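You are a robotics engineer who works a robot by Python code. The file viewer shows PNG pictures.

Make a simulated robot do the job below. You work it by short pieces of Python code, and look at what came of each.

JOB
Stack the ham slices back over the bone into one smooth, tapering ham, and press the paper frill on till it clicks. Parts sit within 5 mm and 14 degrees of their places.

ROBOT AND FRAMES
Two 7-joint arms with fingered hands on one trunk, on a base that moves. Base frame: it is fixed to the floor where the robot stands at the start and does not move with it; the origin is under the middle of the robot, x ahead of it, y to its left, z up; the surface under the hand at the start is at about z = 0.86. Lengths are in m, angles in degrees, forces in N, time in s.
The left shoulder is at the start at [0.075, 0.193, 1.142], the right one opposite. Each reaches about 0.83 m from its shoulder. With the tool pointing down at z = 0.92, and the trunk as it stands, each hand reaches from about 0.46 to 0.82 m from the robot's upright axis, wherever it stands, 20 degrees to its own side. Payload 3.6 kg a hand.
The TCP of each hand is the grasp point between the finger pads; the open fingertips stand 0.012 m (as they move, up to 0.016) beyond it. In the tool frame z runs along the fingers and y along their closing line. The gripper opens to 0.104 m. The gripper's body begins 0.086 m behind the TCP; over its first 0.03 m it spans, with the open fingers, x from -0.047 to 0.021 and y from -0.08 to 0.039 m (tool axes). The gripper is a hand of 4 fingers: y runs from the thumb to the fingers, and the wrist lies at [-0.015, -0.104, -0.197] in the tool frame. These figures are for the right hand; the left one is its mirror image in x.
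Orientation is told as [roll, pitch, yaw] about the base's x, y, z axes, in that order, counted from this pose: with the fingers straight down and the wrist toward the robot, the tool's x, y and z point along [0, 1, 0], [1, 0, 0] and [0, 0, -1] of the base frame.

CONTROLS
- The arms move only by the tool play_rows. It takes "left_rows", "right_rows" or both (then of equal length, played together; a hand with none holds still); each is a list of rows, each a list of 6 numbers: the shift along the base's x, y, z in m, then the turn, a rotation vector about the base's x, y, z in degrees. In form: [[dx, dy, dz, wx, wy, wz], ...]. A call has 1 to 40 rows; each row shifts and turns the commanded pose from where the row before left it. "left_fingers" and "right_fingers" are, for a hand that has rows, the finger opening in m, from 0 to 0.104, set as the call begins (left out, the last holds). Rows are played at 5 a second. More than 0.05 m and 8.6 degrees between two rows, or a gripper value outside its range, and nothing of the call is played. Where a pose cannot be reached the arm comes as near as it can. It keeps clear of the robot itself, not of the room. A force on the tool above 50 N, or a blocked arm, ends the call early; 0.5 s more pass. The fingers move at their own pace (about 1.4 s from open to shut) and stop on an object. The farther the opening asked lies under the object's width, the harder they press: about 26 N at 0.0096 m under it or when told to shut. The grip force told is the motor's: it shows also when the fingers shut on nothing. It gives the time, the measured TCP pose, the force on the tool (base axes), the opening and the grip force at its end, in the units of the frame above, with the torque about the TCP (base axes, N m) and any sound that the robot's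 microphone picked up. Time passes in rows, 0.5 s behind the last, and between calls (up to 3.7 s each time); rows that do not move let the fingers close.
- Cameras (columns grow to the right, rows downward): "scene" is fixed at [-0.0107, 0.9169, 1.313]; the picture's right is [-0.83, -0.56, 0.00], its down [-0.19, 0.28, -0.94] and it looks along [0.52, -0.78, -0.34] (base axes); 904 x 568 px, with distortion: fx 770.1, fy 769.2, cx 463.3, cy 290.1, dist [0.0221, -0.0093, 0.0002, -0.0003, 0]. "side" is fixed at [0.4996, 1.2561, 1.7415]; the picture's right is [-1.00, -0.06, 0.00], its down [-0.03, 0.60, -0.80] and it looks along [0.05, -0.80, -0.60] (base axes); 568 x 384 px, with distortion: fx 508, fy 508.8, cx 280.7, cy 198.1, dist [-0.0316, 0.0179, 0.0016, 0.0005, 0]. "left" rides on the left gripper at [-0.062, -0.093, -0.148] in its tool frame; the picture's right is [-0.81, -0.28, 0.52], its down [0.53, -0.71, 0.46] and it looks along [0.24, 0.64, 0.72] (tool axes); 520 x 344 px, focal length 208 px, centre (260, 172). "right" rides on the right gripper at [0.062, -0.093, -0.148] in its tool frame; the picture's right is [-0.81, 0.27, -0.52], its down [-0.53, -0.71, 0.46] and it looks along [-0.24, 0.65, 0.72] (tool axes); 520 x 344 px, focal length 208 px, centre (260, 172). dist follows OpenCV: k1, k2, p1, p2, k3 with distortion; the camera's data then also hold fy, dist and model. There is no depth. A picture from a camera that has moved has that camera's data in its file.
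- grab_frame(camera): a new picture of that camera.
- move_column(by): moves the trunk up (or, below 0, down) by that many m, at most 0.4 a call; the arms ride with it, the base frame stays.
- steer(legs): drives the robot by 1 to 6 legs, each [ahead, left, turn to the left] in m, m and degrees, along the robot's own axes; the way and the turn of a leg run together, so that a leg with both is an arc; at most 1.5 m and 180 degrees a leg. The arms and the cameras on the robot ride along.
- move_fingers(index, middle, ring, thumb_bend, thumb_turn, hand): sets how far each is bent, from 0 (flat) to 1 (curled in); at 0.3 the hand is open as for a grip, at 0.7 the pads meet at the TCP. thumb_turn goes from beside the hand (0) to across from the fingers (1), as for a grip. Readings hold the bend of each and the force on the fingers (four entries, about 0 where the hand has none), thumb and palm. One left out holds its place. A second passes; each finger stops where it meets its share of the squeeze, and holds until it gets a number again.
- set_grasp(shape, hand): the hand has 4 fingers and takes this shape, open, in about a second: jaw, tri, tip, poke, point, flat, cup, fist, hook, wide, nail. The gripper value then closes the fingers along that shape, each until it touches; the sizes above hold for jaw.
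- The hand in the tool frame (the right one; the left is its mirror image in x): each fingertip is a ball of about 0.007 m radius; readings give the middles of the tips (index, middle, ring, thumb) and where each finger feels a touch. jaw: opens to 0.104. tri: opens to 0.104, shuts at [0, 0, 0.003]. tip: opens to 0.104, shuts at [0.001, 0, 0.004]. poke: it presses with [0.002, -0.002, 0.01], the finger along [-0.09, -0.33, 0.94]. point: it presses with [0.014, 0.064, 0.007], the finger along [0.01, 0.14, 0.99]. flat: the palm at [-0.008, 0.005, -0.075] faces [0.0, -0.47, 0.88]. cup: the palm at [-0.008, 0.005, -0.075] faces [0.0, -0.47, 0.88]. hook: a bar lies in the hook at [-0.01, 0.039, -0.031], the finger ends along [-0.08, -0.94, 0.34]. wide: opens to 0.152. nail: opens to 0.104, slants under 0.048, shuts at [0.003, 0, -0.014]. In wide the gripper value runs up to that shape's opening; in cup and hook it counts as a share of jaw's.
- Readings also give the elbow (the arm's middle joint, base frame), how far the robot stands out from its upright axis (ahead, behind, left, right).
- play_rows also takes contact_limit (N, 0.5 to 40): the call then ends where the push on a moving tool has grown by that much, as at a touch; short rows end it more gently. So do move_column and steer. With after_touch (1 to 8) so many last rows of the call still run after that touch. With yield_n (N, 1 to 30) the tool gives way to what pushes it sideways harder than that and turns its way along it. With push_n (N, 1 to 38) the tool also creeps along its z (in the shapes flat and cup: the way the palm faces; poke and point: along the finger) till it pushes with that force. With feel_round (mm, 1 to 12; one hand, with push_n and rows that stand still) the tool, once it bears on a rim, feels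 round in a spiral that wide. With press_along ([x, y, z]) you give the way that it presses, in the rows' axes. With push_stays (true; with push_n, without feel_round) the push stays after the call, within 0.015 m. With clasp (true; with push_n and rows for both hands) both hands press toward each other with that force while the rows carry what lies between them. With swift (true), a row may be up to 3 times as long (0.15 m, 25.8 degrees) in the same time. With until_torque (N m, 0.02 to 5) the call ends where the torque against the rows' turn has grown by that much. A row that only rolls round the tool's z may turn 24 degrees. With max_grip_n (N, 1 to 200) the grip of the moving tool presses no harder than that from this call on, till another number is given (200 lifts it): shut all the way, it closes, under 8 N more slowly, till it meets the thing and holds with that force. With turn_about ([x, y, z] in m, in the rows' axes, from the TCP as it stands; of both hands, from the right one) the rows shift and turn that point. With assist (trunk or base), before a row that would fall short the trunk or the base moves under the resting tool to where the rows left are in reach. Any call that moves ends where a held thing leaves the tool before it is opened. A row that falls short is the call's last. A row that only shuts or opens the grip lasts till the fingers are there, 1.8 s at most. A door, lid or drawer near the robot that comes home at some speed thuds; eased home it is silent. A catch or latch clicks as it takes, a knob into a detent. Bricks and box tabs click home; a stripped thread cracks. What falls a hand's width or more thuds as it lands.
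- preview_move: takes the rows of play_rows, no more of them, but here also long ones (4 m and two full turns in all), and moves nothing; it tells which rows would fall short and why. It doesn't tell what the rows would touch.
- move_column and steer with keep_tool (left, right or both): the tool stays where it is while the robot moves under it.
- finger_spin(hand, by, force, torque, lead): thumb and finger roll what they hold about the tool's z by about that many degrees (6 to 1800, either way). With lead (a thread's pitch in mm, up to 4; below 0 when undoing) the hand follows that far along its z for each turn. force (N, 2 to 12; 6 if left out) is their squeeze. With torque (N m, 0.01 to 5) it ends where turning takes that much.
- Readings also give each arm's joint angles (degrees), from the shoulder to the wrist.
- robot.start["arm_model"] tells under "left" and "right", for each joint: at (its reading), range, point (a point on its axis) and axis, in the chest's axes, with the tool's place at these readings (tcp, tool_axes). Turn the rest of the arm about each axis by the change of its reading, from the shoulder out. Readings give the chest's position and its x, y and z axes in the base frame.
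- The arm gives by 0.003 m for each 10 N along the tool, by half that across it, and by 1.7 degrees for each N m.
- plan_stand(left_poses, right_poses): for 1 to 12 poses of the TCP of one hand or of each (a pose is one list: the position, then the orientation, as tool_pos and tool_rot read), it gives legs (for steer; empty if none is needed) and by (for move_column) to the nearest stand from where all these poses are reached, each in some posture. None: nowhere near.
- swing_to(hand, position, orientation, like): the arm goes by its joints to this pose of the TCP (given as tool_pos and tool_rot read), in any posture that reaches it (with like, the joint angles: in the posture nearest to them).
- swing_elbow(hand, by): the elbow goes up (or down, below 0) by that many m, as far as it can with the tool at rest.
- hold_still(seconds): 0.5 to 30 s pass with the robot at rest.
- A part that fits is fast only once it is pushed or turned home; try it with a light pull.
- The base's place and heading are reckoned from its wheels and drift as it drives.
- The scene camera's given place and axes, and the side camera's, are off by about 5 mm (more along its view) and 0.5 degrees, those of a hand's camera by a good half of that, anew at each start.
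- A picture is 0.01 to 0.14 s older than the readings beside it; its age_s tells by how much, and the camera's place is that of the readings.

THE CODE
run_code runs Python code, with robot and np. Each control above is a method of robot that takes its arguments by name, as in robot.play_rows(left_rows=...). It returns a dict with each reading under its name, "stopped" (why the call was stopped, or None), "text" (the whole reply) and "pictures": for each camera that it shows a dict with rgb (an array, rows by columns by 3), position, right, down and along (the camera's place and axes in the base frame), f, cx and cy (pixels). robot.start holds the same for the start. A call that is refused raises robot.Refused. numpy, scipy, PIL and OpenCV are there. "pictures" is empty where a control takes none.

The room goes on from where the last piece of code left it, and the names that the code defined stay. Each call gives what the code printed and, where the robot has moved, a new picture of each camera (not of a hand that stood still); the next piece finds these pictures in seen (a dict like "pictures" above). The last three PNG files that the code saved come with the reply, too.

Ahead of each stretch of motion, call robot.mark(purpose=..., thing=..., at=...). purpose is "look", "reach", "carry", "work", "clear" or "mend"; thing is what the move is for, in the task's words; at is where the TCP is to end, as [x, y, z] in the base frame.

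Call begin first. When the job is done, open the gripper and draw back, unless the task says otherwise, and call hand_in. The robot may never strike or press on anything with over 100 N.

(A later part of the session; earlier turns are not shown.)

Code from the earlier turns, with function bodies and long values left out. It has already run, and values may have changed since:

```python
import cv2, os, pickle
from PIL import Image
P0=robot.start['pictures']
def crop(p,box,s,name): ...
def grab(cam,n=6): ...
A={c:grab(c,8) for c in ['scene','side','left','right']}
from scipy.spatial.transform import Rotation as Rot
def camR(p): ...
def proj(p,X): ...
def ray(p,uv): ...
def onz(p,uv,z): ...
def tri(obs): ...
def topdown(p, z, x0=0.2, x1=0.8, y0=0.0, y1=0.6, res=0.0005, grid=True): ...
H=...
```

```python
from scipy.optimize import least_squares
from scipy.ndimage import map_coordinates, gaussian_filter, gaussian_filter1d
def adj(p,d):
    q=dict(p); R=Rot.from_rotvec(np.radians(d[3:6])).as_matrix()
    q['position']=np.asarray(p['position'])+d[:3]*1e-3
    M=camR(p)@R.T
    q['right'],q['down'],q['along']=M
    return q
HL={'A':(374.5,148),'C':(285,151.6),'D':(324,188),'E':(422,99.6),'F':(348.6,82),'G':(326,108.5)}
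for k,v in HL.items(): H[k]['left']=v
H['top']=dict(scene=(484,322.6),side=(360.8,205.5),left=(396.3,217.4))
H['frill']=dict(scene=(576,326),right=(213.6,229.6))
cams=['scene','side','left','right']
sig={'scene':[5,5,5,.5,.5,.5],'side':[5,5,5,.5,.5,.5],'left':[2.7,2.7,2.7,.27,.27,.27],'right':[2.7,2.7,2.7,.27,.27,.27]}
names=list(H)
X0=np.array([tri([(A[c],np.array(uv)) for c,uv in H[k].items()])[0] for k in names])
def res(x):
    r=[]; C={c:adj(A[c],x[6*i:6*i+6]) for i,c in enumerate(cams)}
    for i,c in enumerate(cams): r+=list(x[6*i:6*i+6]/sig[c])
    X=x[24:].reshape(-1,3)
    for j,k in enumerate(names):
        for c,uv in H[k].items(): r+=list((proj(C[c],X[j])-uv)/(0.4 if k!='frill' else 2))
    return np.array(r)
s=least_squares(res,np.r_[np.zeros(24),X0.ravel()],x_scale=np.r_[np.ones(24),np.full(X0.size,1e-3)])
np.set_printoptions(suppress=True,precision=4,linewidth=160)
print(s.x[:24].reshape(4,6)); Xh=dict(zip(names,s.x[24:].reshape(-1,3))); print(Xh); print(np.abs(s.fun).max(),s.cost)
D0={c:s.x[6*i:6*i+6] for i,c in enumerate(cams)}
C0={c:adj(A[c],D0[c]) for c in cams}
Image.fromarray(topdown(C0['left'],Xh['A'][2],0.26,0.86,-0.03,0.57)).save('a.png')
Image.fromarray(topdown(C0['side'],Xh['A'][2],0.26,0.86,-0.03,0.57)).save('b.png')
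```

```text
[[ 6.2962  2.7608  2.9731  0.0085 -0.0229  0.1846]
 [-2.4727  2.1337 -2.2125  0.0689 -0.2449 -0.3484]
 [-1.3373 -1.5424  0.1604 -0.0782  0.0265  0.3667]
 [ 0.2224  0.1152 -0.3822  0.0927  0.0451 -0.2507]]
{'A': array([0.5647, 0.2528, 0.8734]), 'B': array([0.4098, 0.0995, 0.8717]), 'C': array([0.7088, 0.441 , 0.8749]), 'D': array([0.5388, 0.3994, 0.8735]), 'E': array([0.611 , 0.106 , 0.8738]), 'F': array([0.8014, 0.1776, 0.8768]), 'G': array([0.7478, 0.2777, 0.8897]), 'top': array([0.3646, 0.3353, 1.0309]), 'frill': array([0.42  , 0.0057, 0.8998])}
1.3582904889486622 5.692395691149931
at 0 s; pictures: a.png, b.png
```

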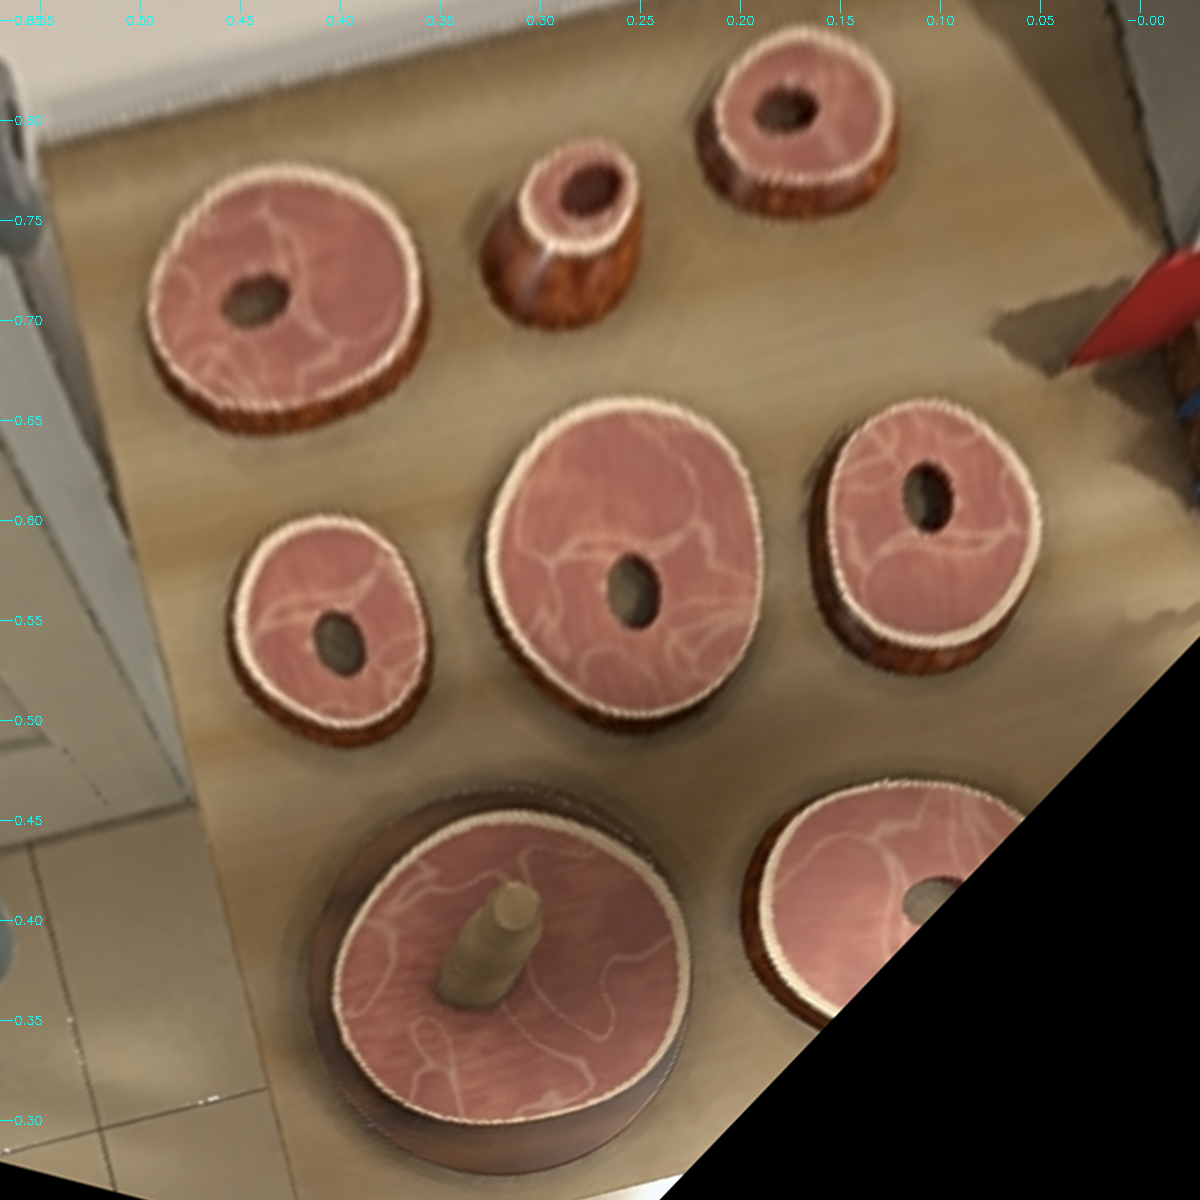

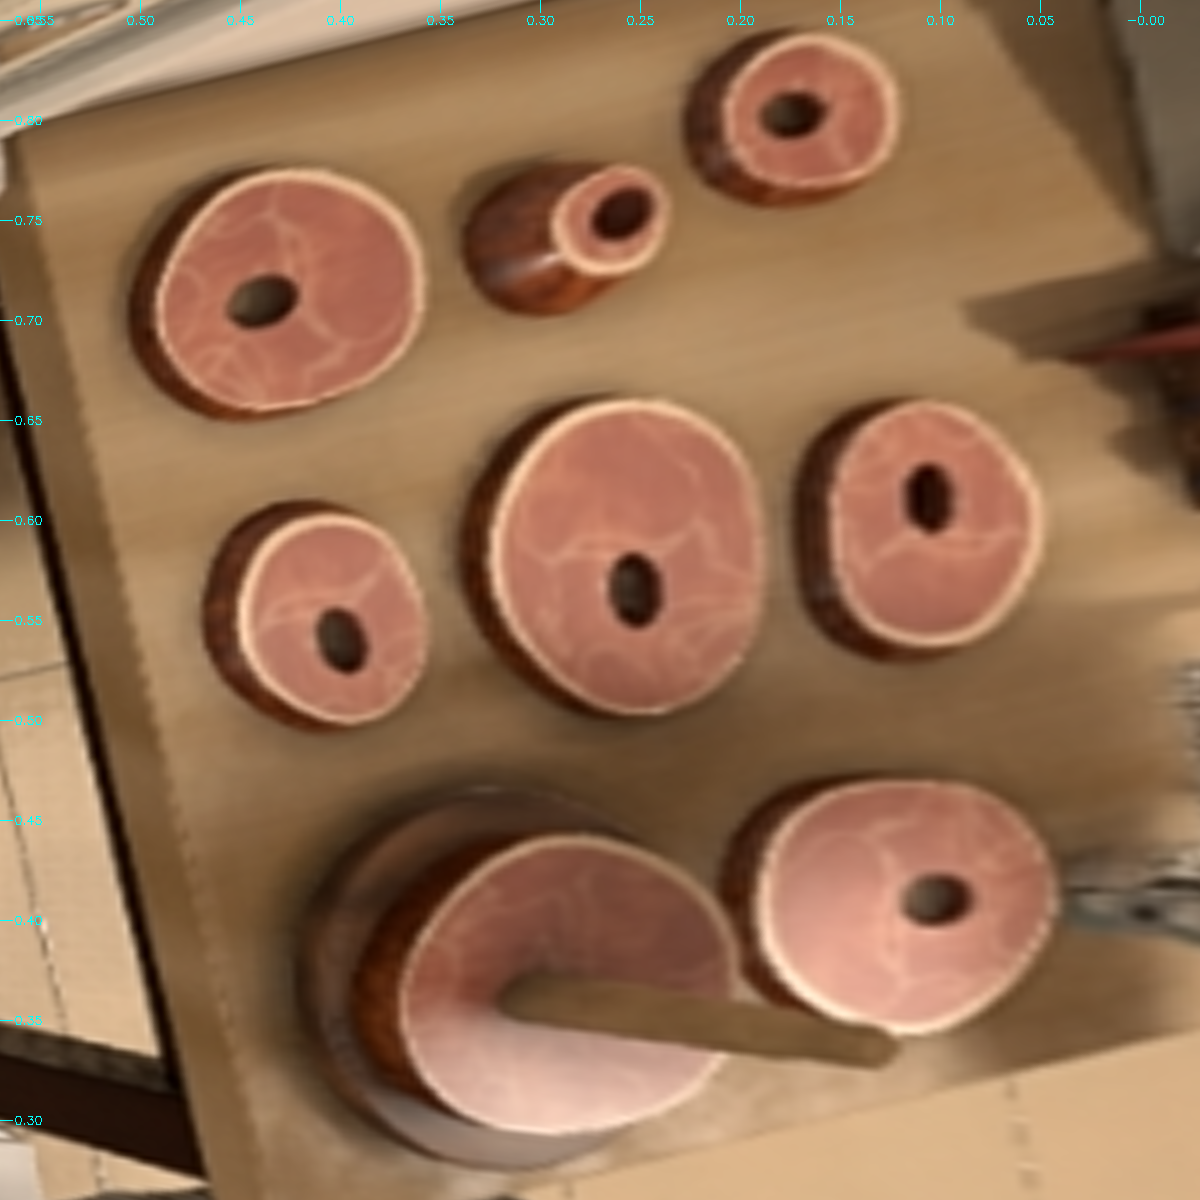

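```python
NF=4
def fb(th,n=NF): return np.stack([np.ones_like(th)]+[f(k*th) for k in range(1,n+1) for f in (np.cos,np.sin)],-1)
TH=np.linspace(0,2*np.pi,90,endpoint=False)
def contour(c,co,z,th=TH):
    r=fb(th)@co; return np.stack([c[0]+r*np.cos(th),c[1]+r*np.sin(th),np.full_like(th,z)],-1)
def ell(c,a,b,phi,z,th=TH):
    u=a*np.cos(th);v=b*np.sin(th)
    return np.stack([c[0]+u*np.cos(phi)-v*np.sin(phi),c[1]+u*np.sin(phi)+v*np.cos(phi),np.full_like(th,z)],-1)
def imf(p): return p['rgbf'] if 'rgbf' in p else p['rgb'].astype(np.float32)
def samp(im,uv): return map_coordinates(im,[uv[...,1],uv[...,0]],order=1,mode='nearest')
def edges(p,X,chan,sign,w=3.0):
    # edge points along outward normals of closed curve X ; sign=+1 : brighter outside
    uv=proj(p,X); t=np.roll(uv,-1,0)-np.roll(uv,1,0); n=np.c_[t[:,1],-t[:,0]]; n/=np.linalg.norm(n,axis=1,keepdims=True)
    if np.mean(np.sum(n*(uv-uv.mean(0)),1))<0: n=-n
    s=np.arange(-w,w+.01,.1); g=samp(chan,uv[:,None]+s[None,:,None]*n[:,None])
    d=sign*gaussian_filter1d(g,5,axis=1,order=1,mode='nearest')*10
    i=d.argmax(1); st=d.max(1); h,wd=chan.shape
    ok=(i>2)&(i<len(s)-3)&(uv[:,0]>3)&(uv[:,0]<wd-4)&(uv[:,1]>3)&(uv[:,1]<h-4)
    return uv+s[i][:,None]*n, st*ok, n
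# first guess of top outlines from radial scans in the best camera
best={'A':'right','B':'right','C':'side','D':'side','E':'side','F':'side','G':'side','U':'left'}
S={}
Xh['U']=np.array([0.3646,0.3353,0.903])
for k in best:
    p=C0[best[k]]; c=Xh[k]; rr=np.arange(0.02 if k!='G' else 0.0145,0.115,0.0005)
    P=np.stack([c[0]+rr[None]*np.cos(TH)[:,None],c[1]+rr[None]*np.sin(TH)[:,None],np.full((90,len(rr)),c[2])],-1)
    uv=proj(p,P); I=imf(p); R_=samp(I[...,0],uv);G_=samp(I[...,1],uv)
    pink=(R_>1.33*G_)&(G_>70)
    r=[]
    for j in range(90):
        d=-gaussian_filter1d(G_[j],2,order=1); lim={'A':.1,'B':.1,'C':.09,'D':.072,'E':.082,'F':.062,'G':.042,'U':.11}[k]
        d[rr>lim]=0; r.append(rr[d.argmax()])
    r=np.array(r)
    f=least_squares(lambda co:fb(TH)@co-r,np.r_[np.median(r),np.zeros(2*NF)],loss='soft_l1',f_scale=0.001)
    f=least_squares(lambda co:fb(TH)@co-r,f.x,loss='cauchy',f_scale=0.001)
    S[k]=dict(c=c[:2].copy(),z=c[2],co=f.x)
for k,ph in dict(A=5,B=95,C=-72,D=17,E=185,F=-82,G=130).items(): S[k].update(a=.018,b=.013,phi=np.radians(ph))
def overlay(p,curves,box,sc,name=None,cols=None):
    im=np.array(Image.fromarray(p['rgb']).crop(box).resize((int((box[2]-box[0])*sc),int((box[3]-box[1])*sc)),Image.BICUBIC))
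    for i,X in enumerate(curves):
        uv=(proj(p,X)+.5-box[:2])*sc-.5
        col=cols[i] if cols else (0,255,0)
        for q in uv.reshape(-1,2):
            if np.all(np.abs(q)<1e4): cv2.circle(im,(int(round(q[0])),int(round(q[1]))),1,col,-1)
    if name: Image.fromarray(im).save(name)
    return im
Dc={c:D0[c].copy() for c in cams}
keys=list(S)
def pack():
    x=[Dc[c] for c in cams]
    for k in keys:
        s=S[k]; x.append(np.r_[s['z'],s['co']]*1e3)
        if k!='U': x.append(np.r_[s['c']*1e3,s['a']*1e3,s['b']*1e3,np.degrees(s['phi'])])
    return np.concatenate(x)
def unpack(x):
    D={c:x[6*i:6*i+6] for i,c in enumerate(cams)}; i=24; T={}
    for k in keys:
        s=dict(S[k]); s['z']=x[i]*1e-3; s['co']=x[i+1:i+2+2*NF]*1e-3; i+=2+2*NF
        if k!='U': s['c']=x[i:i+2]*1e-3; s['a']=x[i+2]*1e-3; s['b']=x[i+3]*1e-3; s['phi']=np.radians(x[i+4]); i+=5
        T[k]=s
    return D,T
for it in range(4):
    C1={c:adj(A[c],Dc[c]) for c in cams}; obs=[]
    for c in cams:
        I=imf(A[c])
        for k in keys:
            s=S[k]
            e,st,n=edges(C1[c],contour(s['c'],s['co'],s['z']),I[...,1],-1,3 if it<2 else 2); obs.append((c,k,0,e,st>10,n))
            if k!='U':
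                e,st,n=edges(C1[c],ell(s['c'],s['a'],s['b'],s['phi'],s['z'],TH[::3]),I[...,0],1,2.5 if it<2 else 1.5); obs.append((c,k,1,e,st>10,n))
    def res(x):
        D,T=unpack(x); C={c:adj(A[c],D[c]) for c in cams}; r=[]
        for c,k,t,e,ok,n in obs:
            s=T[k]; X=contour(s['c'],s['co'],s['z']) if t==0 else ell(s['c'],s['a'],s['b'],s['phi'],s['z'],TH[::3])
            r.append(np.sum((proj(C[c],X)-e)*n,1)[ok]/0.5)
        r=np.concatenate(r); r=np.sign(r)*np.sqrt(np.log1p(r*r))*0.5
        zz=np.array([T[k]['z'] for k in 'ABCDEF'])
        return np.concatenate([r,(zz-zz.mean())/0.0003]+[D[c]/sig[c] for c in cams])
    f=least_squares(res,pack(),max_nfev=8); Dc,S=unpack(f.x); print(it,f.cost,len(f.fun))
print(np.array([Dc[c] for c in cams]))
C1={c:adj(A[c],Dc[c]) for c in cams}
for k in keys:
    s=S[k]; print(k,s['c'],round(s['z'],4),[round(s[q]*1e3,1) for q in 'ab' if q in s],round(np.degrees(s.get('phi',0)),1),np.round(s['co']*1e3,1))
cv=[contour(s['c'],s['co'],s['z']) for s in S.values()]+[ell(s['c'],s['a'],s['b'],s['phi'],s['z'],TH[::3]) for k,s in S.items() if k!='U']
overlay(C1['scene'],cv,(110,290,630,530),3,'a.png');overlay(C1['left'],cv,(250,50,520,320),5,'b.png');
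```

```text
0 91.04613273831485 3533
1 91.51576851482007 3535
2 79.91283162317639 3524
3 80.60176518968763 3526
[[ 5.5433  1.374   5.7687 -0.0165  0.4367  0.2788]
 [-3.8578  0.5648  3.9699  0.3106  0.1489 -0.1353]
 [-0.3583 -1.6979 -1.746  -0.2029  0.3145  0.2333]
 [ 0.3688  0.1896 -1.0912  0.1174  0.415  -0.3088]]
A [0.5615 0.2519] 0.8722 [np.float64(19.2), np.float64(13.2)] 8.6 [73.  16.4  2.   6.3  2.   1.  -1.1  0.7 -0.6]
B [0.4067 0.0993] 0.8722 [np.float64(18.7), np.float64(13.2)] 95.4 [68.5 -1.4 15.  -6.  -1.8 -1.1 -0.8  0.5 -0.5]
C [0.7056 0.44  ] 0.8723 [np.float64(18.3), np.float64(12.8)] -69.6 [ 62.8   5.1 -13.3  -3.8  -4.3   0.3   1.2   0.8   0.1]
D [0.5359 0.3984] 0.8722 [np.float64(17.3), np.float64(12.4)] 23.0 [51.5 11.8 -0.3  0.1  0.6 -1.4  1.   0.6  1.5]
E [0.608  0.1055] 0.8723 [np.float64(17.5), np.float64(12.4)] 188.9 [ 56.7 -12.3  -1.6   4.9   1.2  -0.8   0.8   0.4  -0.5]
F [0.7997 0.1766] 0.8723 [np.float64(16.3), np.float64(11.5)] -83.6 [41.2  0.9 -9.1 -3.1 -1.3  0.6  0.4  0.2 -0.3]
G [0.7459 0.2765] 0.8862 [np.float64(16.3), np.float64(11.7)] 121.6 [27.4 -3.   4.8 -0.6 -2.7  0.2 -0.5  0.1  0.2]
U [0.3646 0.3353] 0.9042 [] 0.0 [ 76.4   1.5 -17.   -6.   -3.4   1.2   1.5   0.8  -0.3]
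at 0 s; pictures: a.png, b.png
```

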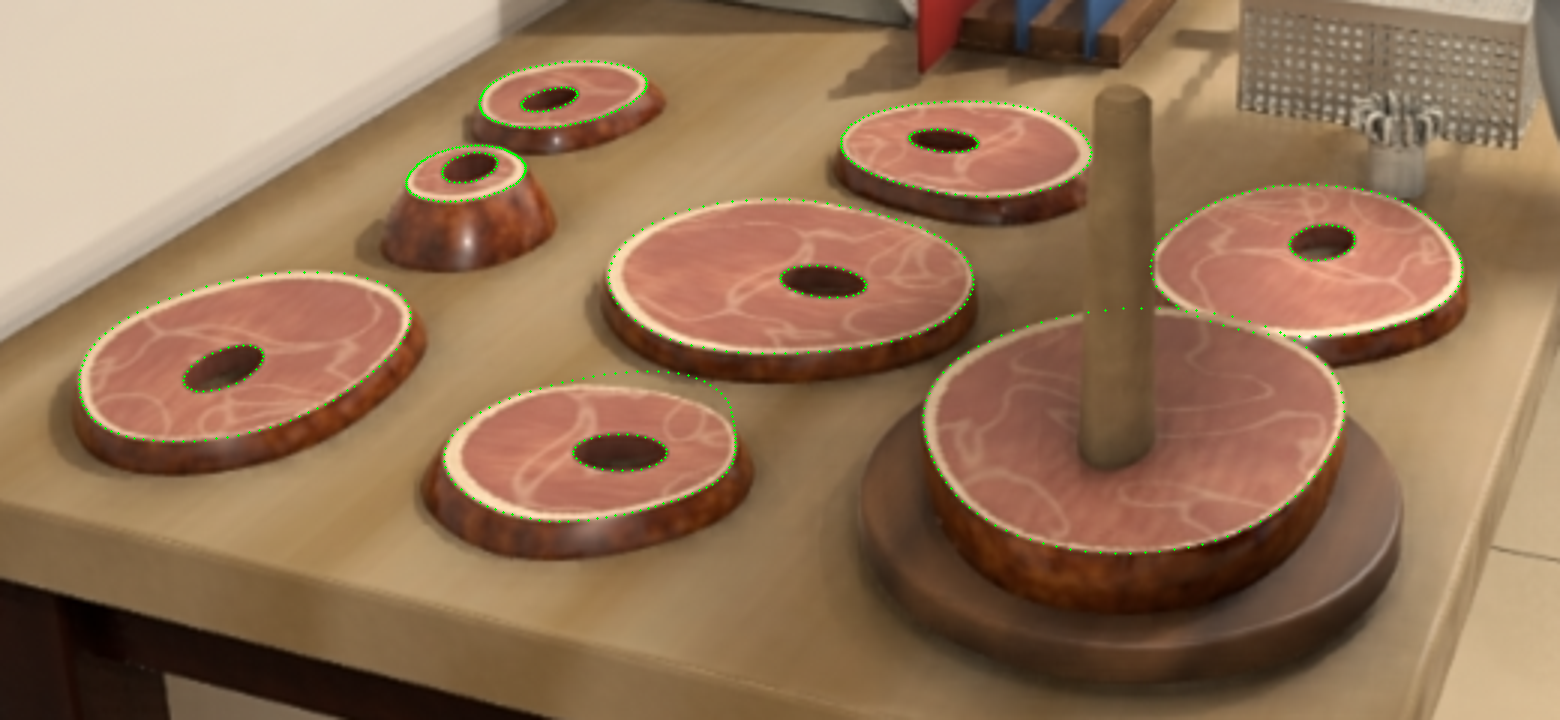

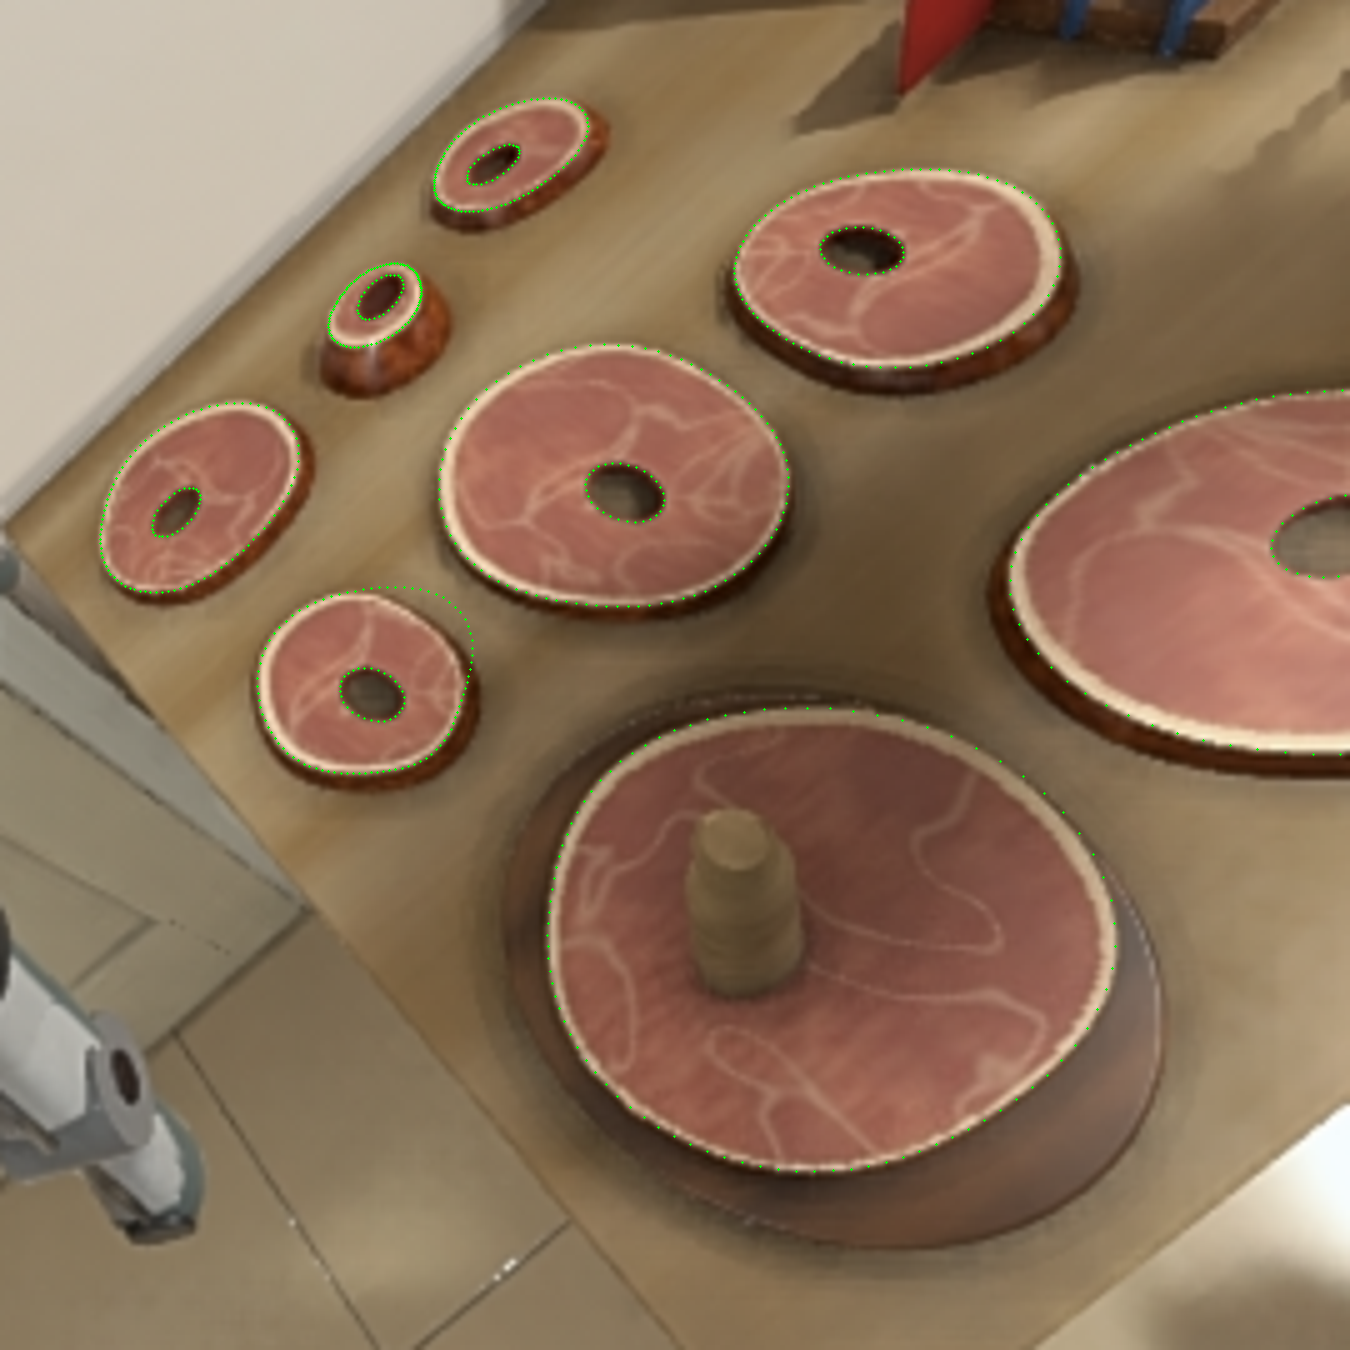

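```python
def rotco(co,d):
    return np.linalg.lstsq(fb(TH),fb(TH-d)@co,rcond=None)[0]
S['D']['co']=rotco(S['E']['co'],S['D']['phi']-S['E']['phi'])*0.87
for c in ['left','right']: A[c]['cx']=259.5;A[c]['cy']=171.5
for it in range(4):
    C1={c:adj(A[c],Dc[c]) for c in cams}; obs=[]
    for c in cams:
        I=imf(A[c])
        for k in keys:
            s=S[k]
            e,st,n=edges(C1[c],contour(s['c'],s['co'],s['z']),I[...,1],-1,3 if it<2 else 2); obs.append((c,k,0,e,st>10,n))
            if k!='U':
                e,st,n=edges(C1[c],ell(s['c'],s['a'],s['b'],s['phi'],s['z'],TH[::3]),I[...,0],1,2.5 if it<2 else 1.5); obs.append((c,k,1,e,st>10,n))
    f=least_squares(res,pack(),max_nfev=8); Dc,S=unpack(f.x); print(it,f.cost,len(f.fun))
print(np.array([Dc[c] for c in cams]))
C1={c:adj(A[c],Dc[c]) for c in cams}
for k in keys:
    s=S[k]; ph=s.get('phi',np.radians(-80)); print(k,s['c'],round(s['z'],4),[round(float(s[q])*1e3,1) for q in 'ab' if q in s],round(np.degrees(ph),1),np.round(rotco(s['co'],-ph)*1e3,1))
bt=tri([(C1[c],np.array(uv)) for c,uv in H['top'].items()]); print(bt); bt=bt[0]
# bottom outline = top outline of the slice below
order='UABCEDFG'
def shape_fit(k,j):
    f=least_squares(lambda x:fb(TH)@S[k]['co']-x[0]*(fb(TH-x[1])@S[j]['co'])-x[2]*np.cos(TH)-x[3]*np.sin(TH),[1,S[k].get('phi',-1.4)-S[j].get('phi',-1.4),0,0])
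    return f.x,np.std(f.fun)
for j in 'ABC':
    x,sd=shape_fit('U',j); print(j,x,sd,np.degrees(x[1]+S[j]['phi']))
ZT=0.858
cv=[]
for j,k in zip(order[:-1],order[1:]):
    d=S[k]['phi']-S[j].get('phi',np.radians(-82)); cv.append(contour(S[k]['c'],rotco(S[j]['co'],d),ZT))
cv+=[ell(bt,.0165,.0115,np.radians(-82),S['U']['z']),ell(bt,.008,.008,0,bt[2])]
overlay(C1['scene'],cv,(110,290,630,530),3,'a.png');overlay(C1['left'],cv,(250,50,520,320),5,'b.png');overlay(C1['right'],cv,(0,10,270,270),5,'c.png');
```

```text
0 79.0117934885643 3582
1 77.45134534980161 3582
2 72.51566081911251 3581
3 72.79696384152155 3581
[[ 5.7204  1.4564  4.6729 -0.0617  0.4252  0.2372]
 [-4.5195  1.2518  2.9904  0.2559  0.0928 -0.1409]
 [-0.4079 -1.9328 -0.9086 -0.2101  0.2089  0.1905]
 [ 0.5449  0.3062 -1.3236  0.104   0.4044 -0.2903]]
A [0.5617 0.2508] 0.8715 [19.2, 13.3] 8.5 [73.2 16.6 -0.4  6.6  0.1  0.4 -1.4  0.2 -0.9]
B [0.4067 0.0981] 0.8715 [18.7, 13.2] 95.5 [68.6 15.1 -0.1  6.3  0.7  0.4 -1.3  0.3 -0.6]
C [0.7059 0.4391] 0.8715 [18.3, 12.8] -69.5 [62.9 14.2  0.2  5.7  0.8  0.4 -1.2  0.2 -0.8]
D [0.5359 0.3976] 0.8715 [17.3, 12.4] 22.8 [49.1 10.9 -0.3  4.3  0.2  0.3 -1.   0.1 -0.6]
E [0.6083 0.104 ] 0.8715 [17.5, 12.4] 188.8 [56.8 12.4 -0.3  5.  -0.4  0.3 -1.1  0.  -0.6]
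F [0.8002 0.175 ] 0.8715 [16.3, 11.5] -83.5 [41.3  9.2 -0.2  3.4  0.6  0.2 -0.7  0.  -0.4]
G [0.7463 0.2752] 0.8854 [16.3, 11.7] 121.7 [27.4  5.7  0.   2.7  0.6  0.2 -0.5  0.1 -0.2]
U [0.3646 0.3353] 0.9035 [] -80.0 [76.4 17.6 -1.7  6.9  1.2  0.8 -1.8  0.4 -0.8]
(array([0.3622, 0.3341, 1.0316]), [array([-0.1, -1.2]), array([-0.3,  0.4]), array([0.7, 0.6])])
A [ 1.0452 -1.4696 -0.0024 -0.0008] 0.0003154840309029422 -75.71495672965497
B [ 1.115  -3.0313 -0.0019 -0.0012] 0.0003184339000659744 -78.2064249657606
C [ 1.2155 -0.1616 -0.0021 -0.0007] 0.0003113612638466934 -78.80916574077027
at 0 s; pictures: a.png, b.png, c.png
```

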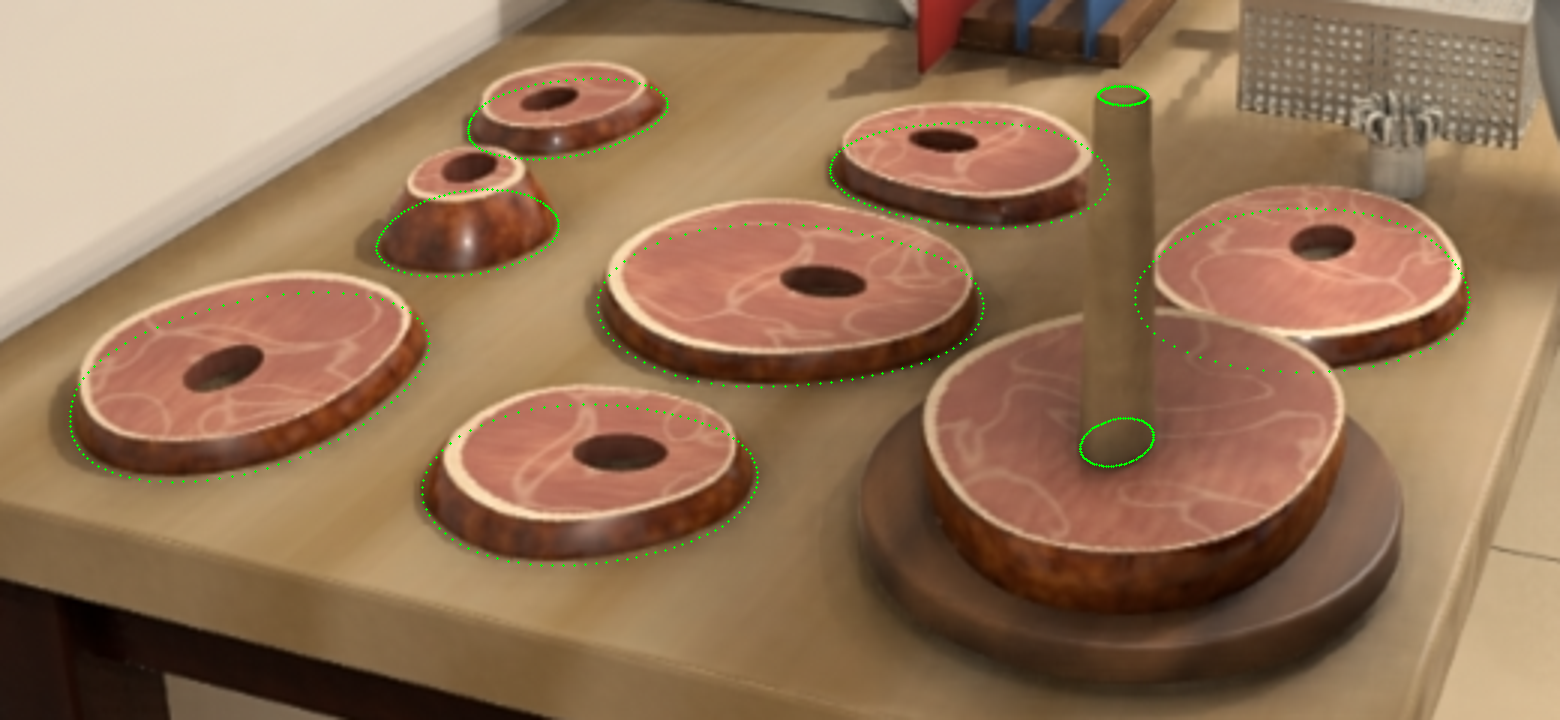

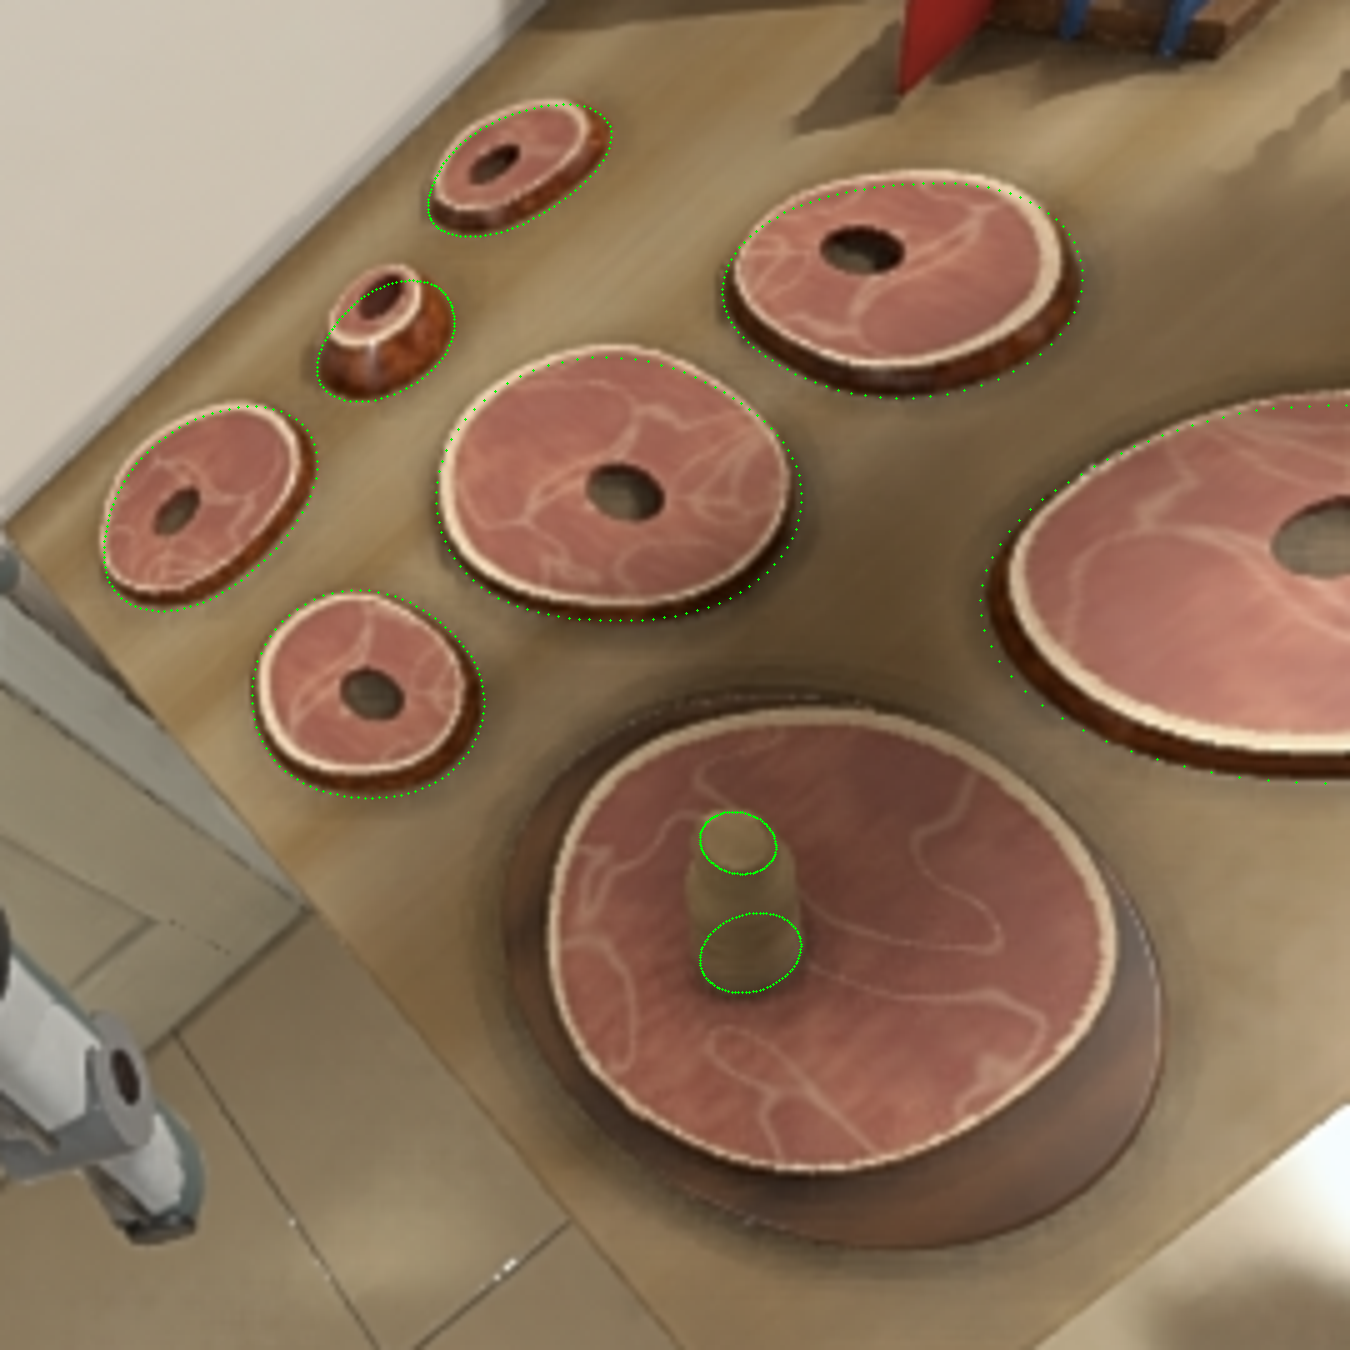

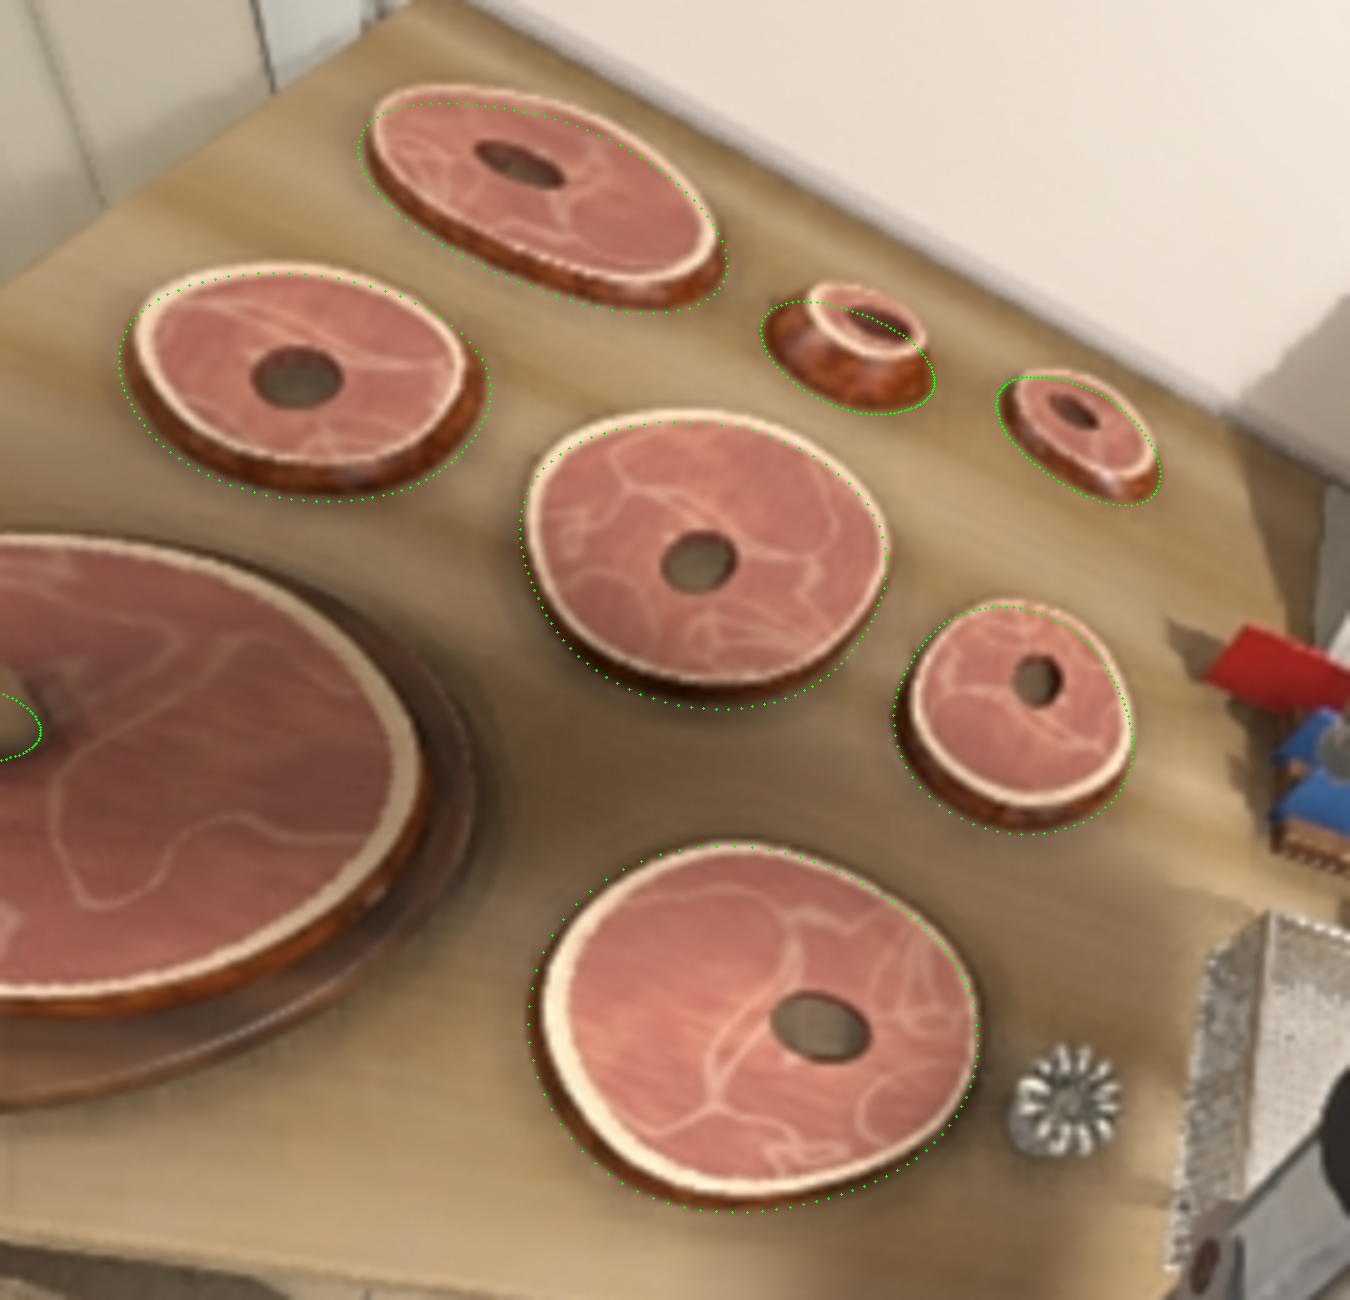

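```python
AM=robot.start['arm_model']
R0=np.array([[0,1,0],[1,0,0],[0,0,-1.]]).T   # columns: tool axes
def Rrpy(rpy): return Rot.from_euler('xyz',rpy,degrees=True).as_matrix()@R0
def rpyR(R): return Rot.from_matrix(R@R0.T).as_euler('xyz',degrees=True)
def rod(a,t):
    K=np.array([[0,-a[2],a[1]],[a[2],0,-a[0]],[-a[1],a[0],0]]); return np.eye(3)+np.sin(t)*K+(1-np.cos(t))*K@K
MOD={}
for h in AM:
    m=AM[h]; ax=np.array(m['axis']); ax/=np.linalg.norm(ax,axis=1,keepdims=True)
    U,_,Vt=np.linalg.svd(np.array(m['tool_axes']).T)
    MOD[h]=dict(q0=np.radians(m['at']),ax=ax,pt=np.array(m['point']),tcp=np.array(m['tcp']),R=U@Vt,lim=np.radians(m['range']))
def fk(h,q):
    m=MOD[h]; R=np.eye(3); t=np.zeros(3); axs=[];pts=[]
    for i in range(7):
        axs.append(R@m['ax'][i]); pts.append(R@m['pt'][i]+t)
        Ri=rod(m['ax'][i],q[i]-m['q0'][i]); t=t+R@(m['pt'][i]-Ri@m['pt'][i]); R=R@Ri
    return R@m['tcp']+t,R@m['R'],np.array(axs),np.array(pts)
st=robot.start
CP=np.array(st['chest position']); CR=np.array(st['chest axes']).T
for h in ['left','right']:
    p,R,_,pts=fk(h,MOD[h]['q0']); print(h,CP+CR@p,rpyR(CR@R)); print((CR@pts.T).T+CP)
def ik(h,p,R,q,it=60,mid=0.0):
    m=MOD[h]; lo,hi=m['lim'].T; q=q.copy()
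    for _ in range(it):
        pp,RR,ax,pt=fk(h,q); e=np.r_[p-pp,0.3*Rot.from_matrix(R@RR.T).as_rotvec()]
        J=np.r_[np.cross(ax,pp-pt).T,0.3*ax.T]
        if np.linalg.norm(e)<3e-4 and mid==0: break
        free=np.ones(7,bool)
        for _ in range(3):
            Jf=J*free; Ji=Jf.T@np.linalg.inv(Jf@Jf.T+1e-4*np.eye(6)); dq=Ji@e
            if mid:
                u=(q-(lo+hi)/2)/((hi-lo)/2); dq+=(np.eye(7)-Ji@Jf)@(-mid*u**7*free)
            bad=((q<=lo+1e-6)&(dq<0))|((q>=hi-1e-6)&(dq>0))
            if not (bad&free).any(): break
            free&=~bad
        n=np.abs(dq).max(); dq*=min(1,0.4/max(n,1e-9)); q=np.clip(q+dq,lo,hi)
    pp,RR,ax,pt=fk(h,q); err=np.linalg.norm(np.r_[p-pp,0.3*Rot.from_matrix(R@RR.T).as_rotvec()])
    return q,err,np.degrees(np.minimum(q-lo,hi-q).min())
def Rz(a): return Rot.from_euler('z',a,degrees=True).as_matrix()
def Rtool(h,yaw,tilt=0,pitch=0):
    # tilt>0: the hand leans toward its ring-finger side
    s=1 if h=='right' else -1
    return Rz(yaw)@Rot.from_euler('x',s*tilt,degrees=True).as_matrix()@Rot.from_euler('y',pitch,degrees=True).as_matrix()@R0
print(Rtool('right',0,20))
def tochest(p,R,b=(0,0,0),dz=0):
    Rb=Rz(b[2]); pl=Rb.T@(np.array(p)-[b[0],b[1],0]); return CR.T@(pl-CP-[0,0,dz]),CR.T@Rb.T@R
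PHI={k:np.degrees(S[k]['phi']) for k in 'ABCEDFG'}; PHI['U']=-77.
S['U']['c0']=bt[:2]
def cen(k):
    X=contour(S[k]['c'],S[k]['co'],0)[:,:2].astype(np.float32); M=cv2.moments(X*1000); return np.array([M['m10'],M['m01']])/M['m00']/1000
CEN={k:cen(k) for k in S}; print(CEN)
print(robot.plan_stand(right_poses=[[*CEN['A'],0.87,*rpyR(Rtool('right',98,18))],[*CEN['U'],0.91,*rpyR(Rtool('right',13,18))],[*CEN['U'],1.05,*rpyR(Rtool('right',13,18))],[*CEN['B'],0.87,*rpyR(Rtool('right',185,18))],[*CEN['C'],0.87,*rpyR(Rtool('right',20,18))]])['text'])
```

```text
left [0.376  0.4435 1.1907] [ 0.0074  0.005  -0.0179]
[[0.0752 0.1242 1.1415]
 [0.0752 0.1922 1.1415]
 [0.0752 0.2858 1.1415]
 [0.0934 0.5042 1.1645]
 [0.1536 0.5088 1.2399]
 [0.2716 0.4585 1.3879]
 [0.3048 0.4585 1.344 ]]
right [0.3541 0.0281 1.1449] [-0.0111 -0.0462 -0.0064]
[[ 0.0752 -0.125   1.1415]
 [ 0.0752 -0.193   1.1415]
 [ 0.159  -0.2166  1.1758]
 [ 0.3561 -0.2461  1.2698]
 [ 0.3374 -0.1577  1.3042]
 [ 0.2495  0.0131  1.3422]
 [ 0.2826  0.0131  1.2982]]
[[ 0.      1.      0.    ]
 [ 0.9397  0.      0.342 ]
 [ 0.342   0.     -0.9397]]
{'A': array([0.5794, 0.253 ]), 'B': array([0.4052, 0.1143]), 'C': array([0.7114, 0.4248]), 'D': array([0.5468, 0.4018]), 'E': array([0.595 , 0.1024]), 'F': array([0.8012, 0.1652]), 'G': array([0.743 , 0.2804]), 'U': array([0.3665, 0.3164])}
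legs: [[0.075, 0.0, 0.0], [0.0, 0.0, 60.0]]
by: -0.1
at 0 s; pictures: scene, side
```

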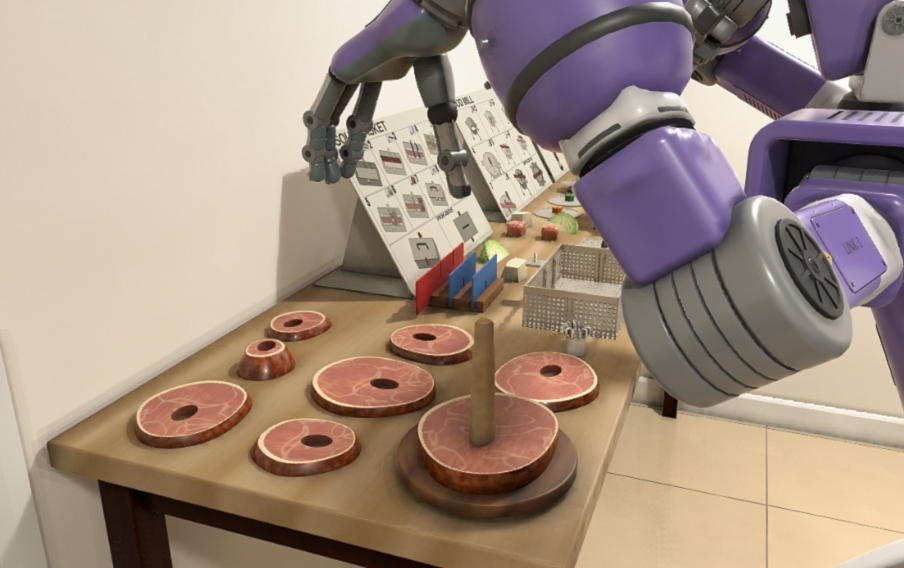

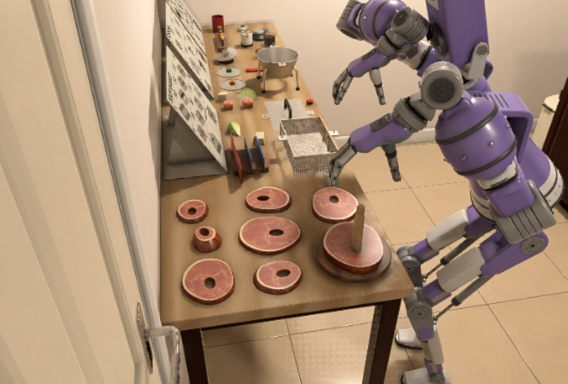

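```python
import time
rng=np.random.default_rng(0)
def wrist_dist(h,p,R):
    m=MOD[h]; w=m['R'].T@(m['pt'][5]-m['tcp']); return np.linalg.norm(p+R@w-m['pt'][1])
def ikbest(h,p,R,n=5,seeds=()):
    if wrist_dist(h,p,R)>0.63: return None
    lo,hi=MOD[h]['lim'].T; best=None
    for i in range(n+len(seeds)):
        q=seeds[i] if i<len(seeds) else (lo+hi)/2+(hi-lo)*rng.uniform(-.4,.4,7)
        q,e,mg=ik(h,p,R,q,30)
        if e<1e-3: return q
    return None
t=time.time()
yaws=np.arange(-180,180,20)
print('      ',' '.join('%4d'%y for y in yaws))
for h in ['left','right']:
    for k,z in [('U',.91),('U',1.05)]+[(k,.868) for k in 'ABCEDFG']:
        row=[];q=None
        for y in yaws:
            p,R=tochest([*CEN[k],z],Rtool(h,y,0)); q=ikbest(h,p,R,4,[q] if q is not None else [])
            row.append('   #' if q is not None else '   .')
        print(h[0],k,'%.1f'%z,''.join(r+' ' for r in row))
print(time.time()-t)
```

```text
-180 -160 -140 -120 -100  -80  -60  -40  -20    0   20   40   60   80  100  120  140  160
l U 0.9    #    #    #    #    #    #    #    #    #    .    .    .    .    #    #    .    #    # 
l U 1.1    #    #    #    #    #    #    #    #    #    #    .    .    #    #    #    #    #    # 
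l A 0.9    .    .    .    #    #    #    #    #    #    #    #    #    #    #    #    #    #    # 
l B 0.9    #    #    #    #    #    #    #    #    #    #    #    #    .    .    .    .    #    # 
l C 0.9    .    .    .    .    .    .    .    .    .    #    #    #    #    .    .    .    .    . 
l E 0.9    .    .    .    #    #    #    #    #    #    #    #    #    #    #    #    #    .    . 
l D 0.9    .    .    .    .    #    #    #    #    #    #    #    #    #    #    #    #    #    # 
l F 0.9    .    .    .    .    .    .    .    .    .    .    .    .    .    .    .    .    .    . 
l G 0.9    .    .    .    .    .    .    .    .    #    #    #    #    .    .    .    .    .    . 
r U 0.9    .    .    .    .    .    .    .    .    .    .    .    #    #    #    .    #    .    . 
r U 1.1    .    .    .    .    .    .    .    .    .    .    .    #    #    #    #    .    .    . 
r A 0.9    .    .    .    .    .    .    .    .    .    .    #    #    #    .    .    .    .    . 
r B 0.9    #    #    #    #    #    #    #    #    #    #    #    #    #    #    #    #    #    # 
r C 0.9    .    .    .    .    .    .    .    .    .    .    .    .    .    .    .    .    .    . 
r E 0.9    .    .    .    .    .    .    .    .    #    #    #    #    #    #    #    .    .    . 
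r D 0.9    .    .    .    .    .    .    .    .    .    .    .    .    .    .    .    .    .    . 
r F 0.9    .    .    .    .    .    .    .    .    .    .    .    .    .    .    .    .    .    . 
r G 0.9    .    .    .    .    .    .    .    .    .    .    .    .    .    .    .    .    .    . 
5.215238809585571
at 0 s; pictures: none, as the robot has not moved
```

```python
crop(A['side'],(330,100,568,384),5,'a.png')
crop(A['scene'],(520,290,904,568),4,'b.png')
Image.fromarray(topdown(C1['side'],0.0,-0.5,0.7,-0.5,0.7,res=0.001)).save('c.png')
print(onz(C1['side'],[(412,287),(181,323),(345,165),(160,180)],0.8577))
print(onz(C1['scene'],[(47,443),(310,284),(640,350),(590,545)],0.8577))
```

```text
[[ 0.2301  0.4139  0.8577]
 [ 0.7513  0.5493  0.8577]
 [ 0.3639 -0.1003  0.8577]
 [ 0.9301  0.0143  0.8577]]
[[ 0.7945  0.5535  0.8577]
 [ 0.9291  0.0089  0.8577]
 [ 0.3448 -0.0591  0.8577]
 [ 0.2206  0.3716  0.8577]]
at 0 s; pictures: a.png, b.png, c.png
```

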